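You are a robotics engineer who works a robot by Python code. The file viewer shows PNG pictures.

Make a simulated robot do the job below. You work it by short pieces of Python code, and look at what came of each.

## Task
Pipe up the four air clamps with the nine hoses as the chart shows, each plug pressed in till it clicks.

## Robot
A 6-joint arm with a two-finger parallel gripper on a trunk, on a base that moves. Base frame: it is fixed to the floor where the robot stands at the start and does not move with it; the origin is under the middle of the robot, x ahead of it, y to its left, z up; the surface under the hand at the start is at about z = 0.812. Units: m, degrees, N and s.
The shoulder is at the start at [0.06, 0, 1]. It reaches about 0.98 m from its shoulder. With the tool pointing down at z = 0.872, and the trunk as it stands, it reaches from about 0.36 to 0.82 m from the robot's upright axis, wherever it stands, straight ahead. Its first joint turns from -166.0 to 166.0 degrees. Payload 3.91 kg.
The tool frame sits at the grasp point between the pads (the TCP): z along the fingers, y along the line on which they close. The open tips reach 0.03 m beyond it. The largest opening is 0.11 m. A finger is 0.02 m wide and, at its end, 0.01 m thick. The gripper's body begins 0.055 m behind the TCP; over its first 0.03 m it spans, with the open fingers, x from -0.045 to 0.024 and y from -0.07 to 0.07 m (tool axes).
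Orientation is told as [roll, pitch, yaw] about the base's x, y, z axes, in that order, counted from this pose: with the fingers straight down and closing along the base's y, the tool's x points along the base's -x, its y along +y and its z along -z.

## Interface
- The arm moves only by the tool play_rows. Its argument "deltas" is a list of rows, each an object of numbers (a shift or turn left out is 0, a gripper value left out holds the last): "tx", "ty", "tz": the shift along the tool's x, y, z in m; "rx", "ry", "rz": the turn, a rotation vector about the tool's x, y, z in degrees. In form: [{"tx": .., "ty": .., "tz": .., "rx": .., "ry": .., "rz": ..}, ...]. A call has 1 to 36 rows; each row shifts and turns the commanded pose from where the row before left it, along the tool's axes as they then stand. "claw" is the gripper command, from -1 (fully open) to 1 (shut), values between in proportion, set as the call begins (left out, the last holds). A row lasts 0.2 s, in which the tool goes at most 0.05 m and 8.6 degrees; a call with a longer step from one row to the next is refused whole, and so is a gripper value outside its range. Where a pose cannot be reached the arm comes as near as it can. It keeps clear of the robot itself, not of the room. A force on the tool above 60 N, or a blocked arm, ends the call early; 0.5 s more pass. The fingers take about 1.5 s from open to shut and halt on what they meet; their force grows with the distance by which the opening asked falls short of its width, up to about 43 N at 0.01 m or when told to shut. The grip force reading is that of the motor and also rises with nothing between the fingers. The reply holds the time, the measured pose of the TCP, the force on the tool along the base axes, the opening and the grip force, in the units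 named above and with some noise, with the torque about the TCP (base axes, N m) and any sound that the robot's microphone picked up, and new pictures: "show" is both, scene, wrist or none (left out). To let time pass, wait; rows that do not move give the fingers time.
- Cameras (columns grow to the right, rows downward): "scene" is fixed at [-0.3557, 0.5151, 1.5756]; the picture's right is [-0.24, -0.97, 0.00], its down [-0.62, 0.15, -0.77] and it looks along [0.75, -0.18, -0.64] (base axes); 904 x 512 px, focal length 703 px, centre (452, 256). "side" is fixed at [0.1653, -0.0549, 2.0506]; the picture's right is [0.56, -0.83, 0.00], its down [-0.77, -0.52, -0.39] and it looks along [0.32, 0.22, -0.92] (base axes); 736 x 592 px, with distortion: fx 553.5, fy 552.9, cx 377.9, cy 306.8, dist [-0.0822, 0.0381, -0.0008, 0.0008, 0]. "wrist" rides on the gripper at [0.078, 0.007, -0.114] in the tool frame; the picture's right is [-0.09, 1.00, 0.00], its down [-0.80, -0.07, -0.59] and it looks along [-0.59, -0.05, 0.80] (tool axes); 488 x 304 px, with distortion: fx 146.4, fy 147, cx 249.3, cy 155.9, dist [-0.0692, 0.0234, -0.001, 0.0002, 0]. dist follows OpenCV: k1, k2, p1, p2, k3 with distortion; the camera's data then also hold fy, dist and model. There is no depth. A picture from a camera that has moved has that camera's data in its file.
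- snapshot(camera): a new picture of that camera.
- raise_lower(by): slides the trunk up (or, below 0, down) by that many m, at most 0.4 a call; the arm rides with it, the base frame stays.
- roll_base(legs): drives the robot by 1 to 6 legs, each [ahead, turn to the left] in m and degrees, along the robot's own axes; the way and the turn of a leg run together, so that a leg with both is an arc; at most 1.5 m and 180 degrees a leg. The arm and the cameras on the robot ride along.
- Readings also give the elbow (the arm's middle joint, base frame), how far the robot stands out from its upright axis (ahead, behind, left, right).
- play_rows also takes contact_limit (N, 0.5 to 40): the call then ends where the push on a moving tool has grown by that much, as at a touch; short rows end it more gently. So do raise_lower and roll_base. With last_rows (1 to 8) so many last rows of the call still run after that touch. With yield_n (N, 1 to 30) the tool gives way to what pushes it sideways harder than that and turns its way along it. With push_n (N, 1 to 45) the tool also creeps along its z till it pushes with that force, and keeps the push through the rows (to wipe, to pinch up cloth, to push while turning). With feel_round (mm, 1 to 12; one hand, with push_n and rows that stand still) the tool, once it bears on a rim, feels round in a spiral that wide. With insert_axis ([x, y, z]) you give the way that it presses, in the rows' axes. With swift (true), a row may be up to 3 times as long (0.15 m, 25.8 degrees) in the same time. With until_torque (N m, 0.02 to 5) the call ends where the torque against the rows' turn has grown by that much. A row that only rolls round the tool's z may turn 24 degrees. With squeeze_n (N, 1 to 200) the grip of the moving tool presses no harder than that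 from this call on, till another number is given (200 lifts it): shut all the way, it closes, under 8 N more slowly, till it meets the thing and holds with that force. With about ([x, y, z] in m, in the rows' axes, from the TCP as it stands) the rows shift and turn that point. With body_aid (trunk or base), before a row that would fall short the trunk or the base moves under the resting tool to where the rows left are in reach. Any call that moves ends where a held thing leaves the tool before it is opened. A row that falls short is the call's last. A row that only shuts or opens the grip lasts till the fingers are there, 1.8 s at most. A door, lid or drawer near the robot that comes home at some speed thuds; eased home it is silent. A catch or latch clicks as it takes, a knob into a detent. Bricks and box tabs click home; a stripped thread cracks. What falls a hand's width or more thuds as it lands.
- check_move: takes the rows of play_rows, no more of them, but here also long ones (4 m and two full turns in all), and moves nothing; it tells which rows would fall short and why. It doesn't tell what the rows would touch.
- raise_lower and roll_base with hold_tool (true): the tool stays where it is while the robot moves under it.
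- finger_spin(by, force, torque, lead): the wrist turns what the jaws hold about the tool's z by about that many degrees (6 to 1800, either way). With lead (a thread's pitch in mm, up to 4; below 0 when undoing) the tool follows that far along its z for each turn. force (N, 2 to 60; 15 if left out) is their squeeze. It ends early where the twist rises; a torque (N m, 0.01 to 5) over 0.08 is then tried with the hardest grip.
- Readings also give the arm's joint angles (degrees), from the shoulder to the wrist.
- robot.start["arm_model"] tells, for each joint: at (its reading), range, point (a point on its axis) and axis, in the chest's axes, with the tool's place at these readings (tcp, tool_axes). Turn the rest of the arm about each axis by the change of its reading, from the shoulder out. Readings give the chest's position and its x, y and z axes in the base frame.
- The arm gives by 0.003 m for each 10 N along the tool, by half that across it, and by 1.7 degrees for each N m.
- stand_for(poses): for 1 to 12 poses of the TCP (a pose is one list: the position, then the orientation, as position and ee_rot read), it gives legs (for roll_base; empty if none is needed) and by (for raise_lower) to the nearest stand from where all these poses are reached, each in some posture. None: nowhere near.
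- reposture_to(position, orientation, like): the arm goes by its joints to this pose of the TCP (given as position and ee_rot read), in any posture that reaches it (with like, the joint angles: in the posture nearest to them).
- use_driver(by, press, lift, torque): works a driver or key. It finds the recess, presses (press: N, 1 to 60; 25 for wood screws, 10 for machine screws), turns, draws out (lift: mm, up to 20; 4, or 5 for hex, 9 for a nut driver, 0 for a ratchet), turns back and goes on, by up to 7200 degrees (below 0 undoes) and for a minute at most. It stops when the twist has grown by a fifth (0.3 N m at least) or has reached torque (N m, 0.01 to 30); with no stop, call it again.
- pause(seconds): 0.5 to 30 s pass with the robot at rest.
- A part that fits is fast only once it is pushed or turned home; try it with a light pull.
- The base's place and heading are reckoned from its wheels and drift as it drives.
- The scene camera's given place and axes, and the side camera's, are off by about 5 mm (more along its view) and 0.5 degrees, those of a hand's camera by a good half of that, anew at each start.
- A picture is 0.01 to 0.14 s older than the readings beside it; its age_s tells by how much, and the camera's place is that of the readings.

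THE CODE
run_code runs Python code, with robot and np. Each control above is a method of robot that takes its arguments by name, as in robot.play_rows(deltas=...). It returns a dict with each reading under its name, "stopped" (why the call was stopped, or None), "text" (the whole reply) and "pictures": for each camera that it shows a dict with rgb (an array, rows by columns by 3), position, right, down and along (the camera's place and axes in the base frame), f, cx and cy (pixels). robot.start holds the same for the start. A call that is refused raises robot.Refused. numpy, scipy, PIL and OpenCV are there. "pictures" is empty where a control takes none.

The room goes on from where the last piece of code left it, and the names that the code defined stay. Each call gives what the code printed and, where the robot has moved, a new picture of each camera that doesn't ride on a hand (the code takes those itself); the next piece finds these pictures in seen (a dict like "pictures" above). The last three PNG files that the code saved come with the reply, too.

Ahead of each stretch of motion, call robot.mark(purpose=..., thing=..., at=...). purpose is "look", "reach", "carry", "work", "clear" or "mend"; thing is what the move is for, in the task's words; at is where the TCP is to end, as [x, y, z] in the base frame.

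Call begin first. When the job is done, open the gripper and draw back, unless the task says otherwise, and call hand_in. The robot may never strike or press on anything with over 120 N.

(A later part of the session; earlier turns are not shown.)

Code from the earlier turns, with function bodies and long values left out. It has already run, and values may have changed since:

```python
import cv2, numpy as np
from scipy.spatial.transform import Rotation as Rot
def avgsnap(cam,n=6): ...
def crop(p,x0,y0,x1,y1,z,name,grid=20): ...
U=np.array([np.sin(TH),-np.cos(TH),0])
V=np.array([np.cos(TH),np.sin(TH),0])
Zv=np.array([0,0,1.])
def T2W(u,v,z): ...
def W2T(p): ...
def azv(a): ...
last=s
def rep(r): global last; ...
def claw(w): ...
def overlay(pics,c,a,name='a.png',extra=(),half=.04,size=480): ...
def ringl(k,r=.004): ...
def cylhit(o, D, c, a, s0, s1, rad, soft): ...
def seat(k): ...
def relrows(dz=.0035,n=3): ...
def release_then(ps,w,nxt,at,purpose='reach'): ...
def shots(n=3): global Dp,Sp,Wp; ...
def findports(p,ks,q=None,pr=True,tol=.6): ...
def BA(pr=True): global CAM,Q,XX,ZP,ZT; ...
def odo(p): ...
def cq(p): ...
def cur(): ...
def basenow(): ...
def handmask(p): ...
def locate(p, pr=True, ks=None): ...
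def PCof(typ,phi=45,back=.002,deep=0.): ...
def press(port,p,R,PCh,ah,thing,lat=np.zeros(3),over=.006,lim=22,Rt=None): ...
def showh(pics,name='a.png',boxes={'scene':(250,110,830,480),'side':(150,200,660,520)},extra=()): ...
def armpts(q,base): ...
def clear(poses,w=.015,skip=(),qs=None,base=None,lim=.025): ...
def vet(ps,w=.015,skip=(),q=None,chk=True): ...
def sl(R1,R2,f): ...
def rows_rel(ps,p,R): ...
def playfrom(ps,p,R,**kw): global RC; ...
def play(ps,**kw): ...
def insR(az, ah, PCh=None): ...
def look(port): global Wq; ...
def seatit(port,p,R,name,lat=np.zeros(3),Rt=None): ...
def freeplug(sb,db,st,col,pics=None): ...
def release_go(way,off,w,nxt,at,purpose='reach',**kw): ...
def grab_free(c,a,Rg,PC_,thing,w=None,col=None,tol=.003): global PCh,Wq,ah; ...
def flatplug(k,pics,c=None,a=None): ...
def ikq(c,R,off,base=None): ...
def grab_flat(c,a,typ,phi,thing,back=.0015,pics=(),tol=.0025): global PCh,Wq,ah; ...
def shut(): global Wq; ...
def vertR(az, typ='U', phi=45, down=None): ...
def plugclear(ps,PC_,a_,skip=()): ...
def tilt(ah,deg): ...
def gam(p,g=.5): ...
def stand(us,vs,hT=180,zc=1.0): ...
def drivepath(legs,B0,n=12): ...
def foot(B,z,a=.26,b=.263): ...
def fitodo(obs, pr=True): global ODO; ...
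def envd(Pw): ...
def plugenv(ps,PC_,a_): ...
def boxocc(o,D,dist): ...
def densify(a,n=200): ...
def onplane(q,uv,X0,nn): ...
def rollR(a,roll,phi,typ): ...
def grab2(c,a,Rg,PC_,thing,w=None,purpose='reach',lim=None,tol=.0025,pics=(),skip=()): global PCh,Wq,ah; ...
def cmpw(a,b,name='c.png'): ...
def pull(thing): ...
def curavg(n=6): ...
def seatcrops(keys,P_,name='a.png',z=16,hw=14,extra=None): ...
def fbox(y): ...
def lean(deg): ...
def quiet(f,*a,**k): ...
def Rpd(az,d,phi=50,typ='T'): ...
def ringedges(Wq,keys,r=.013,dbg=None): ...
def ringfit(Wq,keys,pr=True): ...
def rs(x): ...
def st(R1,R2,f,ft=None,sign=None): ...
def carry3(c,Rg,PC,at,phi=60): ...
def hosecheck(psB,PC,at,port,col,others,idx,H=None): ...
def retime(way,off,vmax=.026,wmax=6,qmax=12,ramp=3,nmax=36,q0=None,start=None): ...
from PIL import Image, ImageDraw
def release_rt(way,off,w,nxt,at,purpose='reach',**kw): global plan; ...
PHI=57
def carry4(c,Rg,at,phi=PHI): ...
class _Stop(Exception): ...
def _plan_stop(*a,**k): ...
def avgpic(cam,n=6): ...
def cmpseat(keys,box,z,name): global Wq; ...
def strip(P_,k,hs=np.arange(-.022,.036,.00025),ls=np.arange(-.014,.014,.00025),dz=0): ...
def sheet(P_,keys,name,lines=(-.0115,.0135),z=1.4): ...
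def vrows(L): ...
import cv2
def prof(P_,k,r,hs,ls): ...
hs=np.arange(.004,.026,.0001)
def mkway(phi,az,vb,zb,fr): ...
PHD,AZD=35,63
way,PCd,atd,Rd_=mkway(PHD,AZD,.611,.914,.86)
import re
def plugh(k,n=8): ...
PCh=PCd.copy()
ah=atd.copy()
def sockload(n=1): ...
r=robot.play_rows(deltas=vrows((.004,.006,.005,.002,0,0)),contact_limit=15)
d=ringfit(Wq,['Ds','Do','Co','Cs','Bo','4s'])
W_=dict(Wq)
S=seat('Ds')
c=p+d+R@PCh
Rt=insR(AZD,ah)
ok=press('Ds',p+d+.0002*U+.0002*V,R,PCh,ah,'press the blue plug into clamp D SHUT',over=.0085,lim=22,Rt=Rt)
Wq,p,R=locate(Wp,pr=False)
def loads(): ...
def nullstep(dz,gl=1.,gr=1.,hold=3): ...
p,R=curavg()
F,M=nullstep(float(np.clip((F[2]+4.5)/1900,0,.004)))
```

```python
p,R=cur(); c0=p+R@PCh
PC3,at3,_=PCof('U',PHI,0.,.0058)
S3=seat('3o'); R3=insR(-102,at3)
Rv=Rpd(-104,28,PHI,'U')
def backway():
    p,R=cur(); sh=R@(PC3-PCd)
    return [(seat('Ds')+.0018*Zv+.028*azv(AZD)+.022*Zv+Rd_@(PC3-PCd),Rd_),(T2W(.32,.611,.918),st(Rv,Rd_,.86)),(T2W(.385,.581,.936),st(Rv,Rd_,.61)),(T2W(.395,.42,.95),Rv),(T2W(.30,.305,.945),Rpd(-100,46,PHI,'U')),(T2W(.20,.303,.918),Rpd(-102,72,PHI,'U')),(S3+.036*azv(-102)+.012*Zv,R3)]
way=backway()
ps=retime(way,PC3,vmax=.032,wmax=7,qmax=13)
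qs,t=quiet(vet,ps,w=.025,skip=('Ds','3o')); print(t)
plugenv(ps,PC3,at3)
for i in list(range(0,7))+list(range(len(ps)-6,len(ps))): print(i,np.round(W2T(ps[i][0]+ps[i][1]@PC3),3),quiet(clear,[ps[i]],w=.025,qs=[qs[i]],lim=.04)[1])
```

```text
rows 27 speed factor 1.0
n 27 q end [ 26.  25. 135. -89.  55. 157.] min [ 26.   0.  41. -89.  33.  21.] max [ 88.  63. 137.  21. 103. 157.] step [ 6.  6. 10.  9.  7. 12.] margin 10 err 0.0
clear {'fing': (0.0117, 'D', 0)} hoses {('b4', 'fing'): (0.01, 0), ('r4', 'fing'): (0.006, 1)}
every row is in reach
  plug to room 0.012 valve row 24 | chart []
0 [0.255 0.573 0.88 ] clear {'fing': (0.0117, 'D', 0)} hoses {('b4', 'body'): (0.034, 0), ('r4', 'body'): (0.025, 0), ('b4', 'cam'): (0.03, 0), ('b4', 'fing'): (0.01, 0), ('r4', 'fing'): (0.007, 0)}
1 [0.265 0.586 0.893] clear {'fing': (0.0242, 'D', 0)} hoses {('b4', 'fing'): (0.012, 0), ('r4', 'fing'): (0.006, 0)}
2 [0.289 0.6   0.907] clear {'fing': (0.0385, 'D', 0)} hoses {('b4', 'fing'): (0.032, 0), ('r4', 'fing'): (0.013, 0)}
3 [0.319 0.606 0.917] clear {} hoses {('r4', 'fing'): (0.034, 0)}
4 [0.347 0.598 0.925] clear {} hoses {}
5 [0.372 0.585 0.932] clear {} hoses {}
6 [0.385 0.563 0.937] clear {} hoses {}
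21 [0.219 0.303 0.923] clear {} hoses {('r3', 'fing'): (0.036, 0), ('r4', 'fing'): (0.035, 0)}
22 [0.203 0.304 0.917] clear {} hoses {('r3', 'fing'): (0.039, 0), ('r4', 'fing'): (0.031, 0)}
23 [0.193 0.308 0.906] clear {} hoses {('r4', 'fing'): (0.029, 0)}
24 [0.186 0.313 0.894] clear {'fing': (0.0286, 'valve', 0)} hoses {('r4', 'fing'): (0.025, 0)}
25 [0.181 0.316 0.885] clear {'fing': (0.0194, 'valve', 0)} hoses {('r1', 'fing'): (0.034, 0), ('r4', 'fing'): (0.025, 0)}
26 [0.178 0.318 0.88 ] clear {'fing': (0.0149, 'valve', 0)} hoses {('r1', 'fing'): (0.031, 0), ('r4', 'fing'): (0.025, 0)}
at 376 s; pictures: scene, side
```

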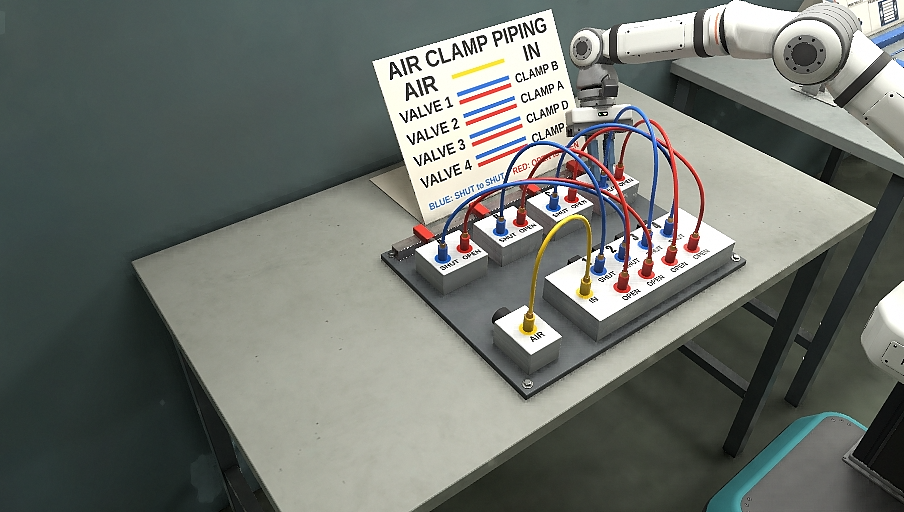

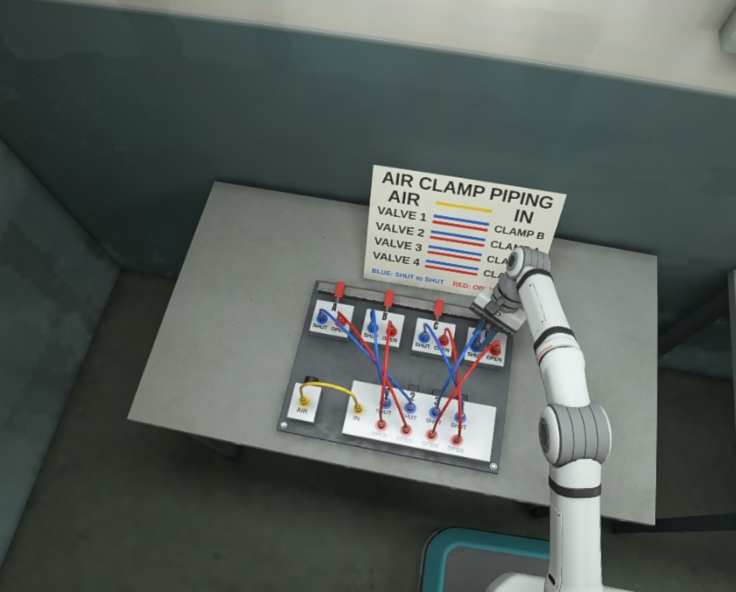

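```python
p,R=curavg(); up=R.T@Zv
robot.mark(purpose='clear',thing='let go of the seated blue plug',at=[float(x) for x in p])
rep(robot.play_rows(deltas=vrows((-.0045,))))
rep(robot.play_rows(deltas=[{}],claw=claw(.025)))
print('height',plugh('Ds'))
ps=retime(backway(),PC3,vmax=.032,wmax=7,qmax=13)
robot.mark(purpose='mend',thing='red plug at valve 3 OPEN, to try its hold',at=[float(x) for x in S3-R3@PC3])
play(ps)
print('height',plugh('Ds'))
cmpseat(('4o','3o','2o','1o','4s','1s','3s','2s'),(185,85,385,165),7,'a.png')
crop(Wp,0,0,488,304,3,'b.png')
```

```text
stop: None | t 376.2 | tcp(T) [0.2594 0.5802 0.892 ] rpy [-0.3 34.5 -4.3] | F [-2.2, -0.9, 4.1] | w 0.0147 43.2 | q [79.7 59.4 53.6 21.1 94.7 36.3] zc 0.9998
   ["joints allow a turn about the tool's z of: [130.0, -200.0]"]
stop: None | t 377.4 | tcp(T) [0.2592 0.5803 0.893 ] rpy [-0.3 34.3 -4.4] | F [0.9, -0.1, -0.1] | w 0.0245 0.2 | q [79.7 59.2 53.8 21.1 94.5 36.3] zc 0.9995
   ['mean force: [-0.49, -0.24, -0.2]', "joints allow a turn about the tool's z of: [130.0, -200.0]"]
height (np.float64(12.2), np.float64(13.7))
rows 27 speed factor 1.0
stop: None | t 383.4 | tcp(T) [0.1743 0.2998 0.8896] rpy [ -1.5 -56.8  12.5] | F [0.1, 0.1, -0.4] | w 0.0245 0.1 | q [ 26.4  26.3 135.4 -89.6  54.9 157.1] zc 0.9995
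   ["joints allow a turn about the tool's z of: [10.0, -330.0]"]
height (np.float64(12.2), np.float64(13.7))
at 383 s; pictures: scene, side, a.png, b.png
```

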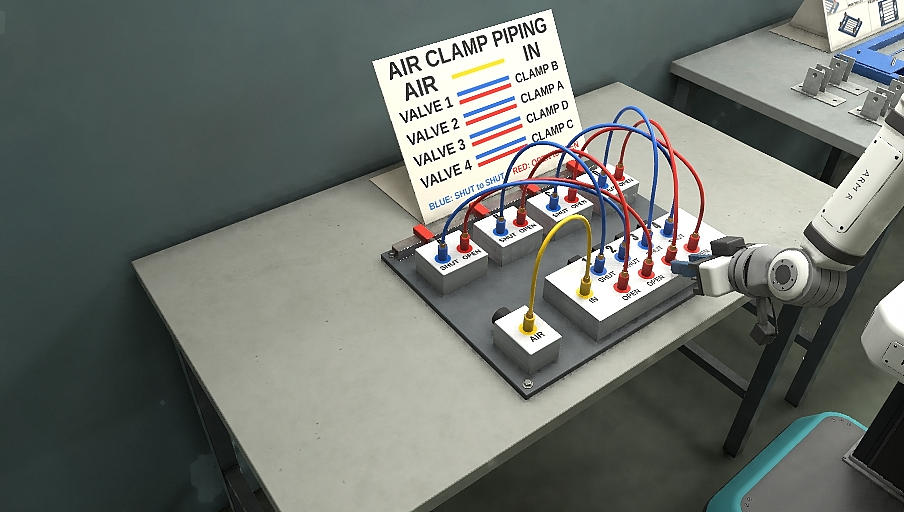

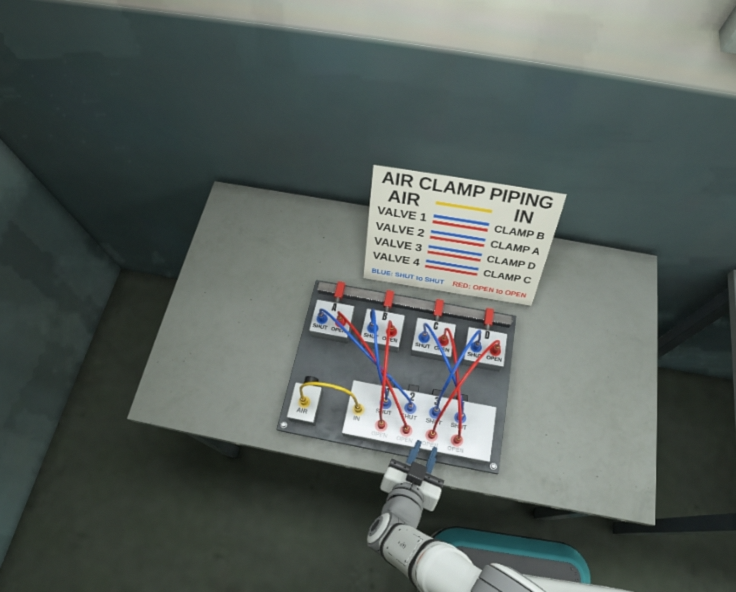

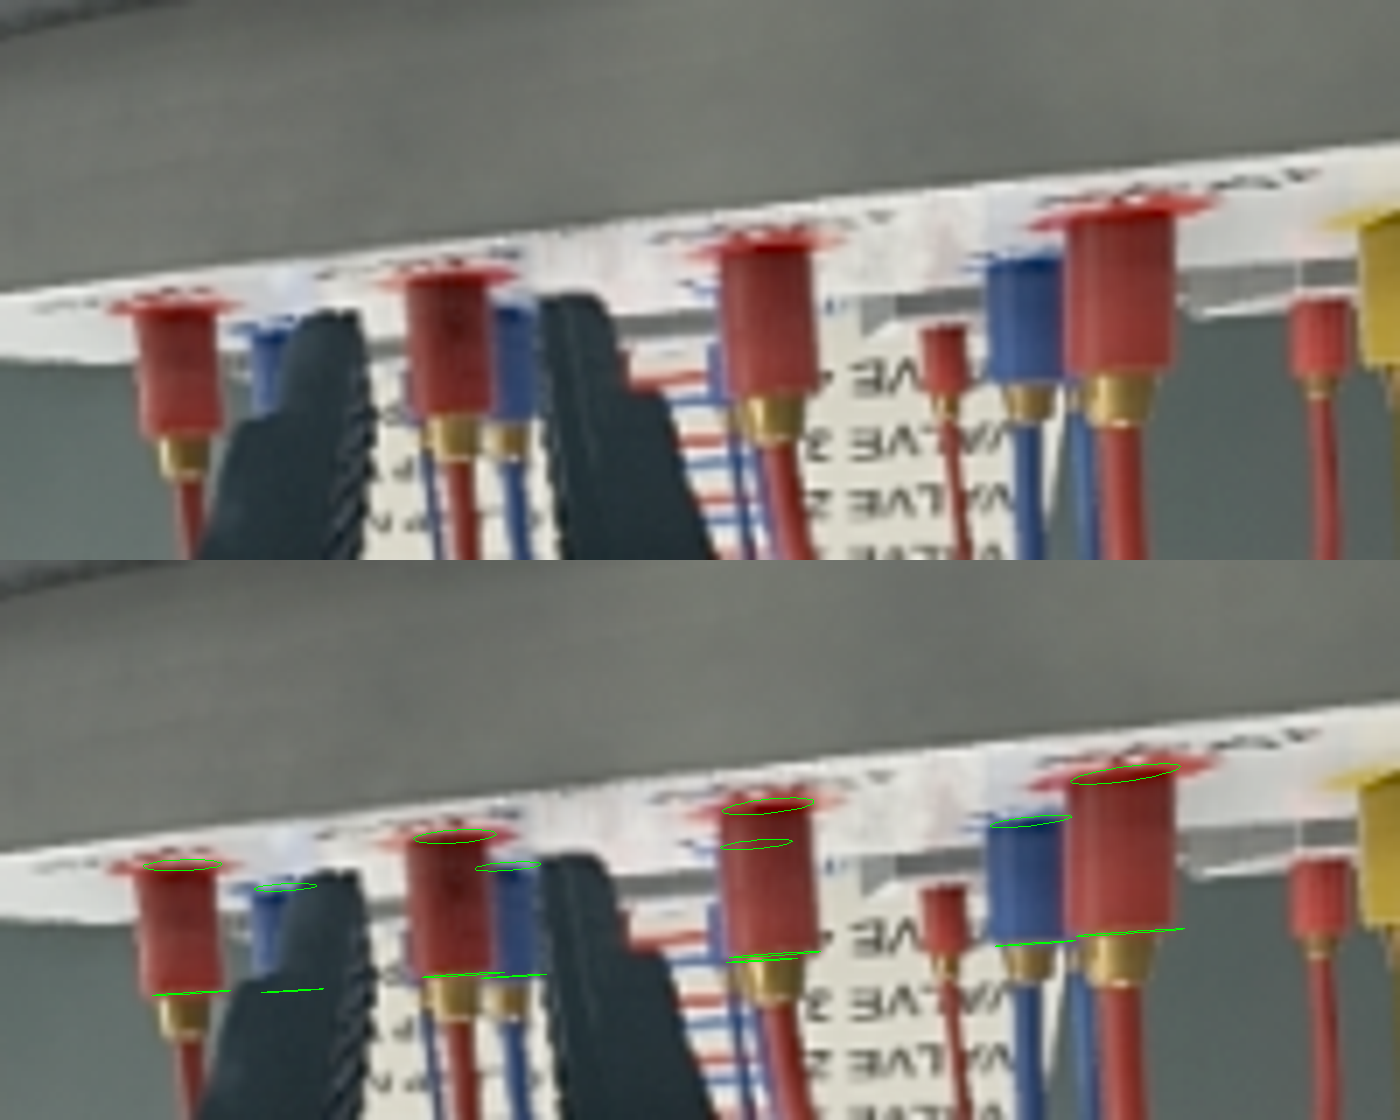

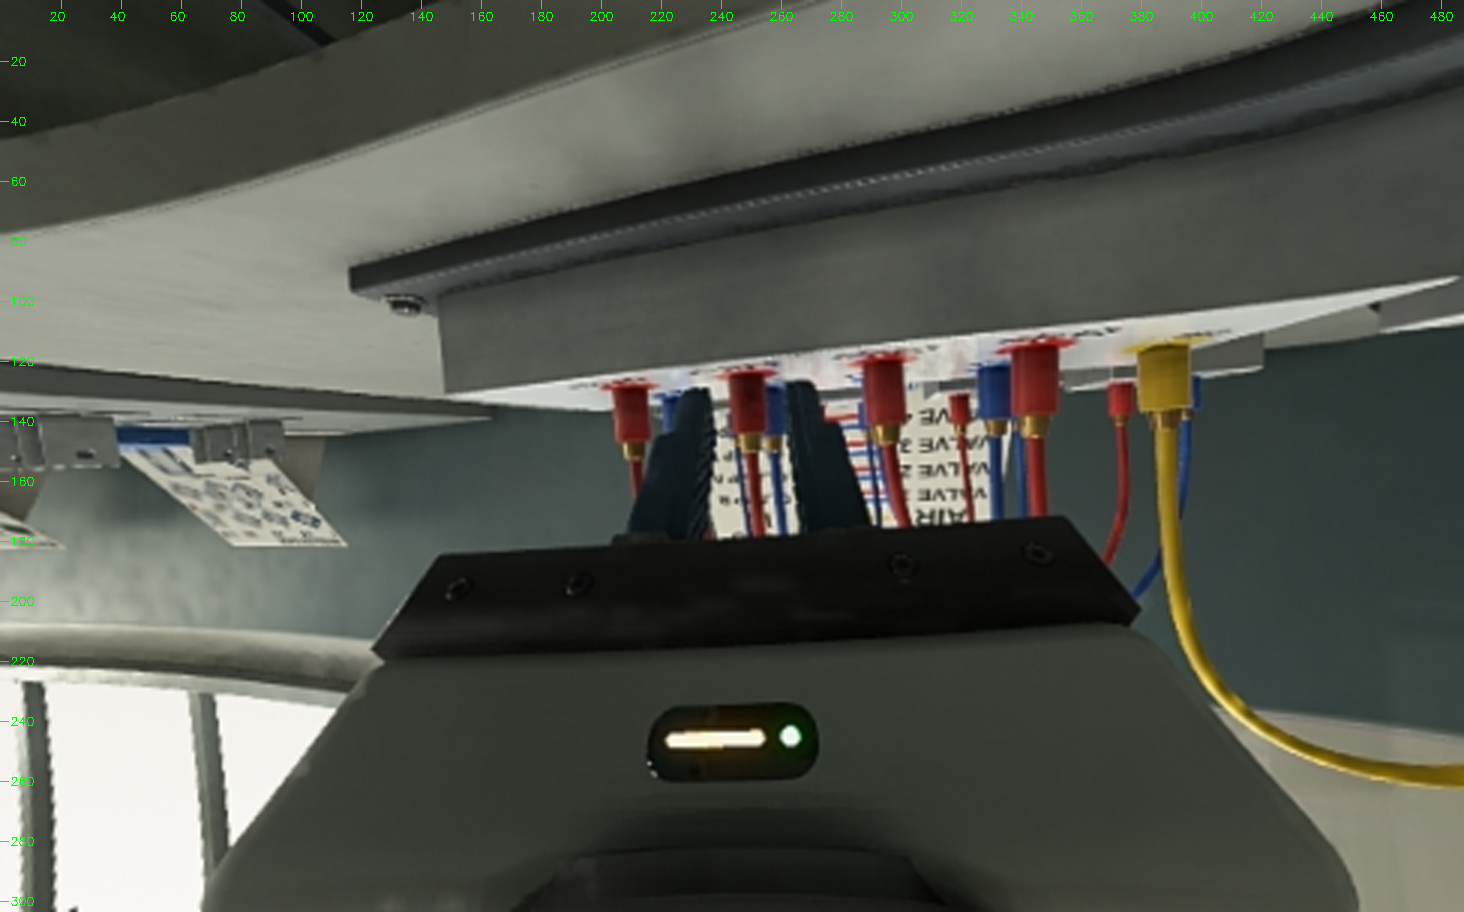

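```python
p,R=curavg()
tgt=T2W(.1829,.3326,.886)
ps=[(p+(tgt-p)*f+.001*Zv*np.sin(np.pi*f),sl(R,R3,min(1,f*1.5))) for f in (.22,.58,.87,1.)]
playfrom(ps,p,R)
PCh=PC3.copy(); ah=at3.copy()
cmpseat(('4o','3o','2o','4s','1s','3s'),(185,105,325,160),10,'a.png')
p,R=curavg(); print(np.round(W2T(p+R@PCh)-W2T(S3),4), R@ah)
```

```text
stop: None | t 384.5 | tcp(T) [0.1829 0.3334 0.886 ] rpy [ -0.7 -56.9  11.9] | F [-0.2, -0.1, -0.1] | w 0.0245 0.1 | q [ 31.7  27.3 134.5 -95.1  53.3 157.8] zc 0.9995
   ["joints allow a turn about the tool's z of: [10.0, -330.0]"]
[ 0.0011 -0.0009  0.0013] [-0.0002 -0.0068 -1.    ]
at 385 s; pictures: scene, side, a.png
```

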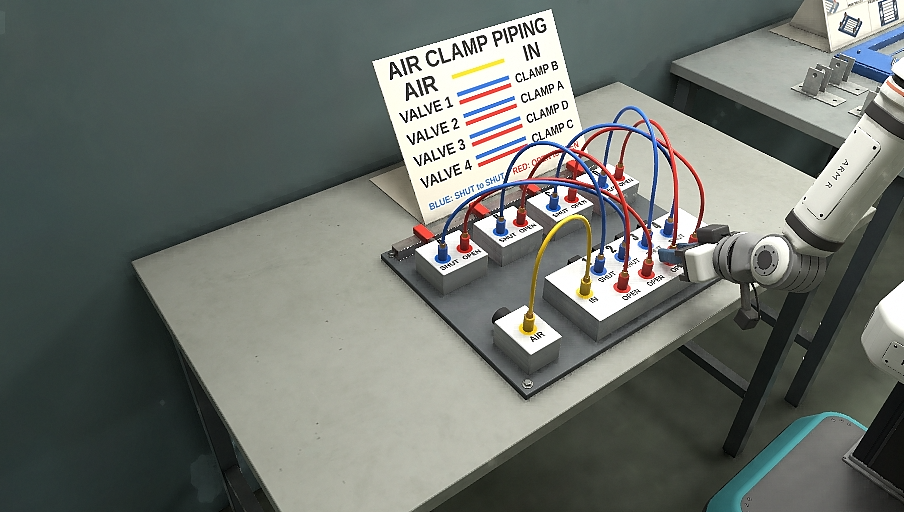

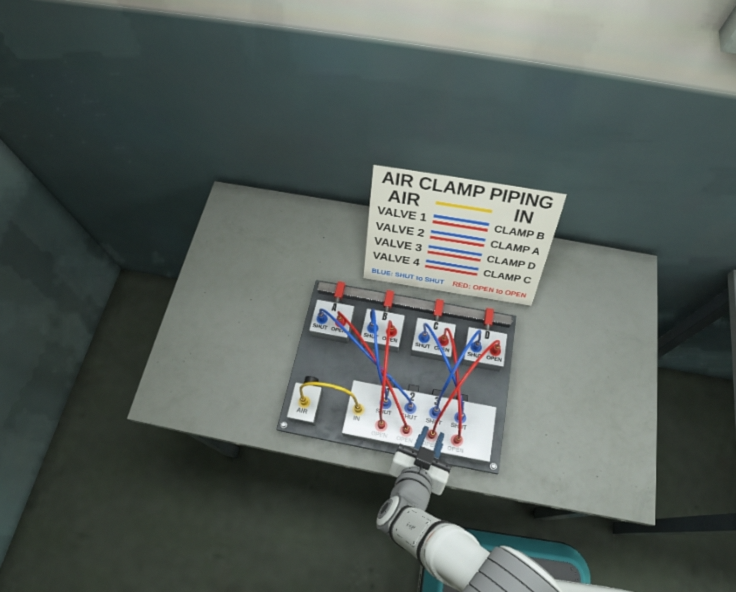

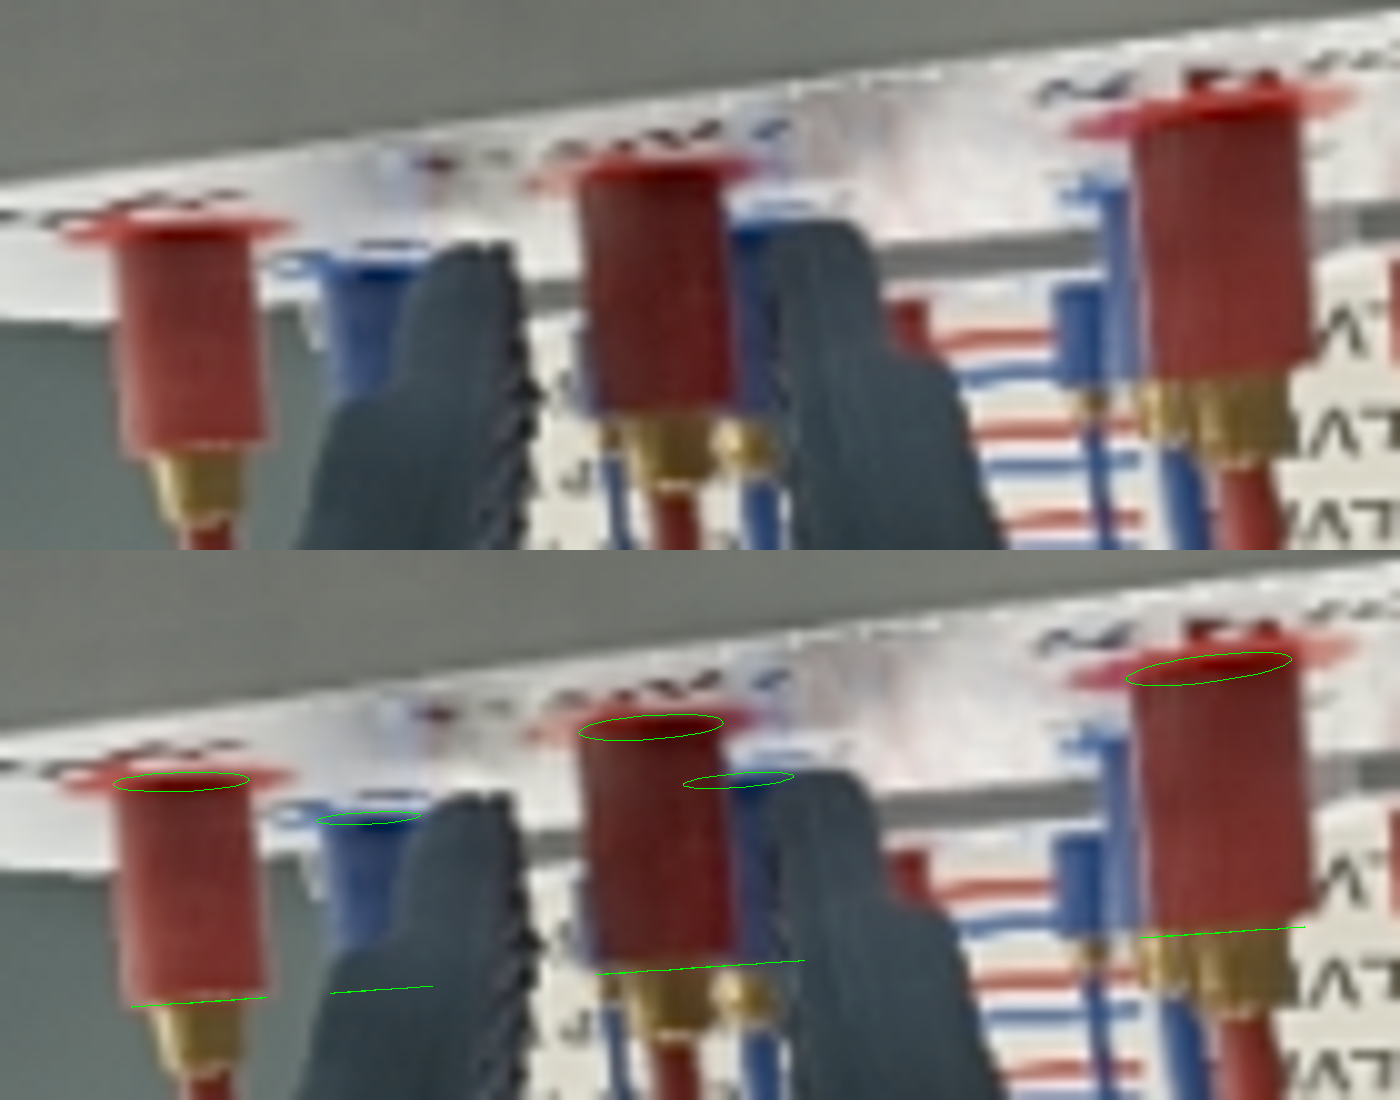

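```python
def edgey(img,x0,x1,y0,y1,ch=1):
    g=img[y0:y1,x0:x1,ch].astype(float).mean(1); d_=np.diff(g); i=int(np.argmax(d_)); w=np.clip(d_[max(i-2,0):i+3],0,None); 
    return y0+.5+float((np.arange(max(i-2,0),max(i-2,0)+len(w))*w).sum()/w.sum())
def rel3():
    im=avgsnap('wrist',8)['rgb']
    a=edgey(im,203,207,144,156); b=edgey(im,249,253,141,152); c=edgey(im,305,310,137,149)
    return round(b-(a+(c-a)*(251-205)/(307.5-205)),2),(round(a,1),round(b,1),round(c,1))
print('open',rel3())
p,R=curavg(); up=R.T@Zv
robot.mark(purpose='work',thing='light pull on the red plug at valve 3 OPEN',at=[float(x) for x in p])
t=np.array([0,.0012,0])-.0008*up
rep(robot.play_rows(deltas=[dict(tx=float(t[0]),ty=float(t[1]),tz=float(t[2]))],claw=1))
print('gripped',rel3(), loads()[:2])
def nullstep(dz,gl=1.,gr=1.,hold=3):
    F,M,R_=loads()
    t=R_.T@(np.array([F[0],F[1],0])/3000*gl+dz*Zv)
    ax=R_.T@(np.array([M[0],M[1],0])*4.0*gr); n=np.linalg.norm(ax)
    if n>.8: ax*=.8/n
    piv=PCh+.0175*ah; t=t+piv-Rot.from_rotvec(np.radians(ax)).as_matrix()@piv
    k=2 if abs(dz)>.005 else 1
    row=dict(tx=float(t[0]/k),ty=float(t[1]/k),tz=float(t[2]/k),rx=float(ax[0]/k),ry=float(ax[1]/k),rz=float(ax[2]/k))
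    rep(robot.play_rows(deltas=[row]*k+[{}]*hold))
    F,M,_=loads(); print('  F',np.round(F,1),'M',np.round(M,3),'rise',rel3())
    return F,M
F,M=nullstep(.0025,gl=0,gr=0)
```

```text
open (-0.2, (148.9, 145.8, 142.4))
stop: None | t 385.3 | tcp(T) [0.1822 0.3333 0.8865] rpy [ -0.8 -56.9  11.4] | F [-0.3, -0.7, 1.3] | w 0.0142 42.9 | q [ 31.6  27.5 134.  -94.2  53.5 157.5] zc 0.9996
   ["joints allow a turn about the tool's z of: [10.0, -330.0]"]
gripped (-0.34, (149.3, 145.9, 142.5)) (array([-0.3, -0.7,  1.3]), array([-0.0107,  0.0446, -0.0077]))
stop: None | t 386.2 | tcp(T) [0.1825 0.3342 0.887 ] rpy [ -0.8 -56.6  11.5] | F [-0.9, 2.4, -10.5] | w 0.0142 43.4 | q [ 31.8  27.2 134.2 -94.3  53.  157.3] zc 0.9991
   ['mean force: [-0.23, 2.3, -7.94]', "joints allow a turn about the tool's z of: [10.0, -330.0]"]
  F [-0.2  2.3 -7.9] M [ 0.008  0.043 -0.024] rise (-0.28, (149.4, 145.9, 142.2))
at 386 s; pictures: scene, side
```

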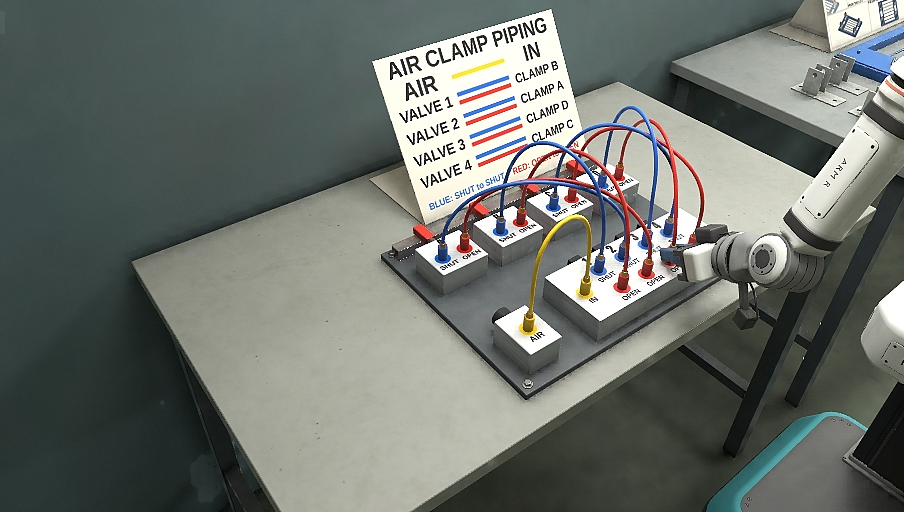

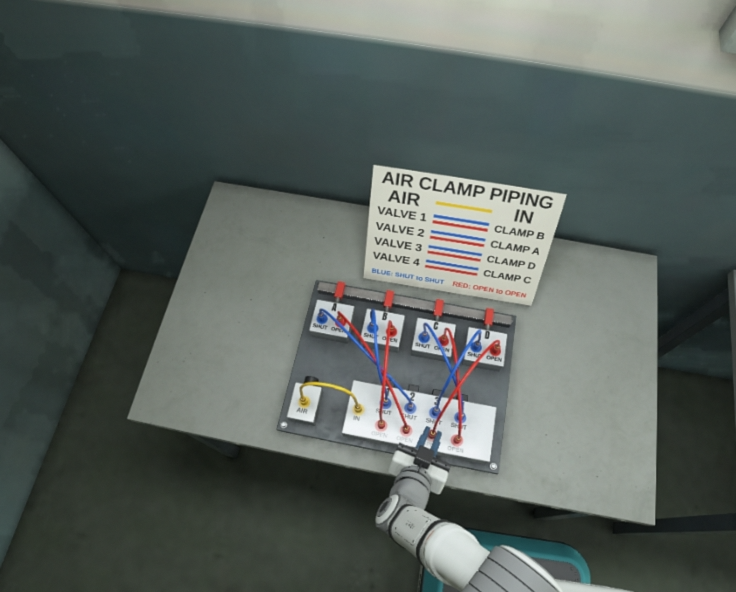

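```python
p,R=curavg(); up=R.T@Zv
endp=T2W(.165,.225,1.0)
robot.mark(purpose='clear',thing='let go of the last plug and draw back',at=[float(x) for x in endp-Rpd(-104,55,PHI,'U')@PCh])
rep(robot.play_rows(deltas=vrows((-.003,))))
rep(robot.play_rows(deltas=[{}],claw=claw(.032)))
print('open',rel3())
p,R=curavg(); c0=p+R@PCh
way=[(c0+.04*azv(-102)+.02*Zv,R),(T2W(.17,.265,.94),Rpd(-103,72,PHI,'U')),(endp,Rpd(-104,55,PHI,'U'))]
ps=retime(way,PCh,vmax=.03,wmax=7,qmax=14)
qs,t=quiet(vet,ps,w=.05,skip=('3o',)); print(t)
if 'every row is in reach' in t:
    play(ps)
shots()
crop(Wp,0,0,488,304,3,'b.png')
```

```text
stop: None | t 387.0 | tcp(T) [0.1822 0.3343 0.8852] rpy [ -0.1 -57.1  11. ] | F [-1.7, 2.9, 2.0] | w 0.0142 43.0 | q [ 31.6  27.5 134.3 -94.9  53.5 158.2] zc 0.9999
   ["joints allow a turn about the tool's z of: [10.0, -330.0]"]
stop: None | t 387.9 | tcp(T) [0.1827 0.3326 0.8864] rpy [ -0.2 -57.1  11.1] | F [-0.5, 0.1, 0.0] | w 0.0326 0.1 | q [ 31.7  27.5 134.4 -95.1  53.5 158.5] zc 0.9997
   ['mean force: [-0.29, 0.39, 0.34]', "joints allow a turn about the tool's z of: [10.0, -330.0]"]
open (-0.2, (150.1, 146.8, 143.2))
rows 10 speed factor 0.95
n 10 q end [ 28.   0. 125. -27.  53.  94.] min [ 25.   0. 125. -93.  47.  94.] max [ 30.  27. 136. -27.  54. 158.] step [ 2.  5.  2. 10.  3. 10.] margin 11 err 0.0
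clear {'fing': (0.0089, 'valve', 0)} hoses {('r1', 'fing'): (0.012, 0), ('r3', 'fing'): (0.018, 0), ('r4', 'fing'): (0.021, 0)}
every row is in reach
stop: None | t 390.4 | tcp(T) [0.1628 0.2181 1.0218] rpy [  0.1 -21.9   8.8] | F [0.7, 0.1, 1.1] | w 0.0326 0.1 | q [ 28.7   0.2 125.5 -27.2  52.6  94. ] zc 0.9997
   ["joints allow a turn about the tool's z of: [70.0, -260.0]"]
at 390 s; pictures: scene, side, b.png
```

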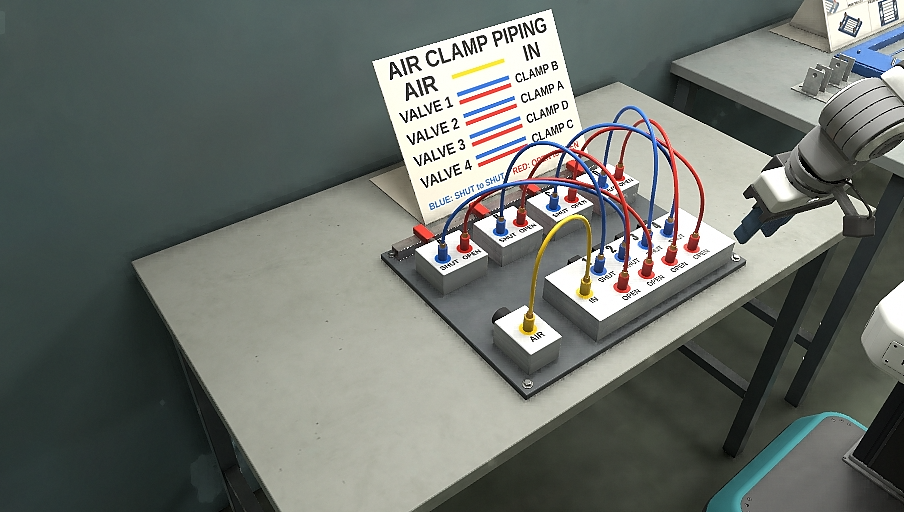

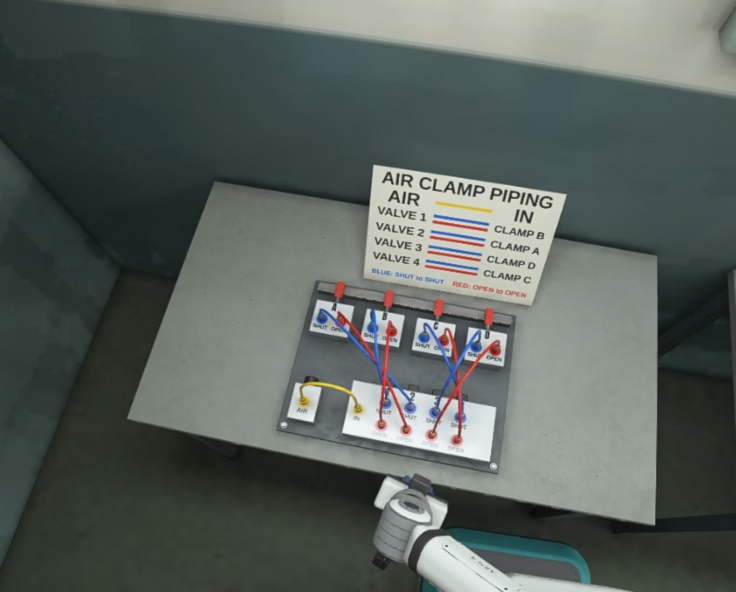

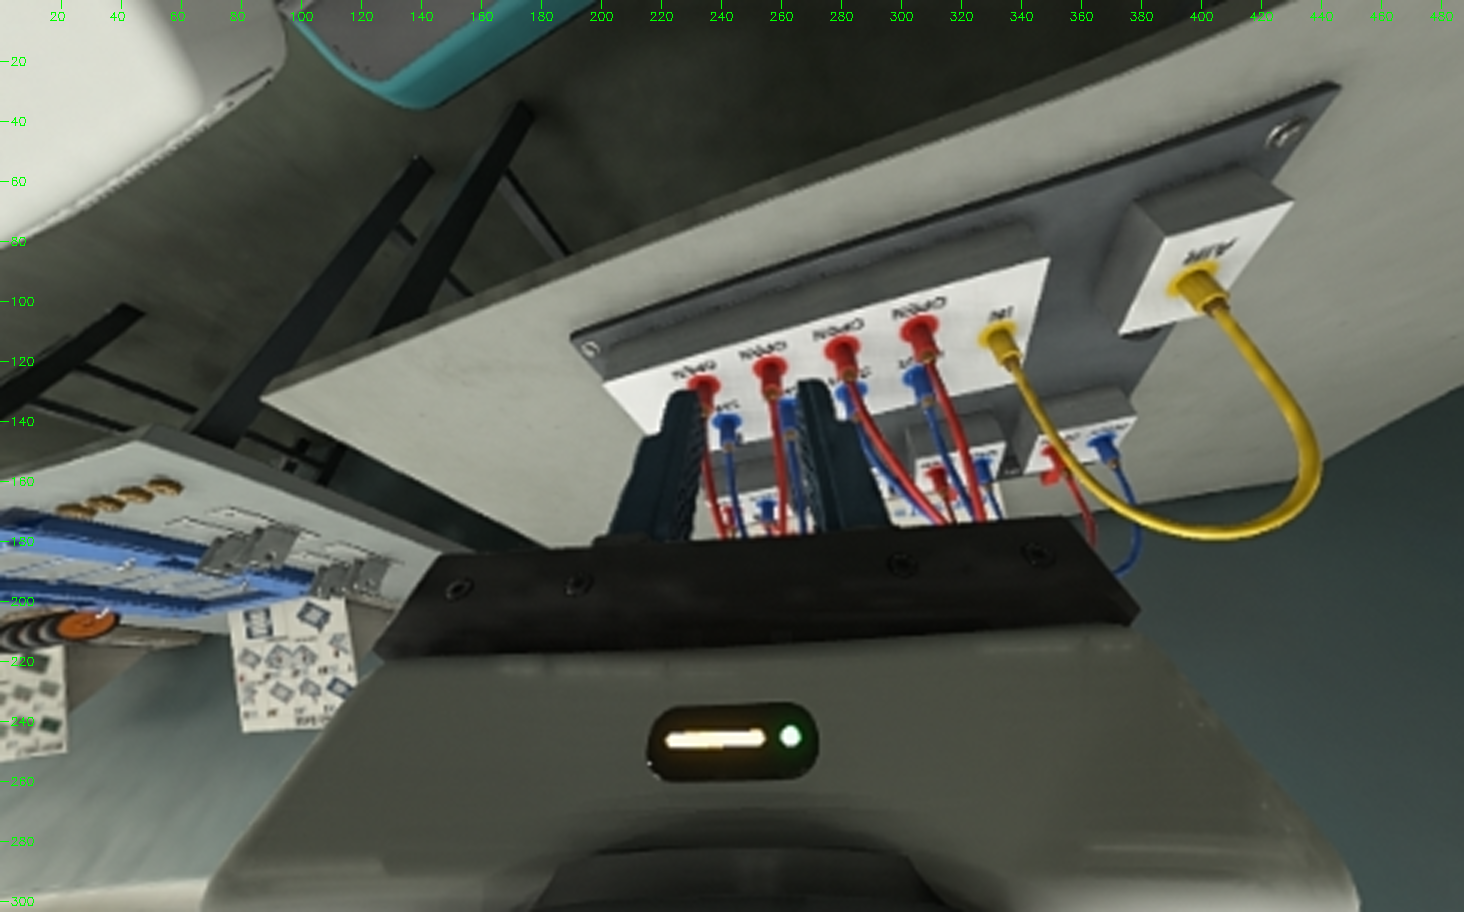

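```python
Sa=avgsnap('scene',12); Da=avgsnap('side',8); Sq=cq(Sa)
keys=['AIR','IN','As','Ao','Bs','Bo','Cs','Co','Ds','Do','1s','2s','3s','4s','1o','2o','3o','4o']
sheet(Sq,keys,'a.png')
for k in keys:
    c=prof(Sq,k,.0065,hs,np.linspace(-.003,.003,7)); Y=c@[.3,.59,.11]
    m=(hs>.009)&(hs<.019); print(k,round(hs[np.argmax(np.where(m,Y,-1))]*1e3,1),end='; ')
crop(Da,270,155,580,480,4,'b.png',100)
s0=robot.start['pictures']['scene']['rgb']
Image.fromarray(np.vstack([cv2.resize(s0[0:410,340:904],None,fx=1.8,fy=1.8),cv2.resize(Sa['rgb'][0:410,340:904],None,fx=1.8,fy=1.8)])).save('c.png')
```

```text
AIR 13.2; IN 13.1; As 12.7; Ao 13.3; Bs 12.6; Bo 12.9; Cs 12.2; Co 13.7; Ds 12.2; Do 12.7; 1s 13.9; 2s 13.8; 3s 15.3; 4s 13.3; 1o 14.7; 2o 12.7; 3o 13.3; 4o 13.1;
at 390 s; pictures: a.png, b.png, c.png
```

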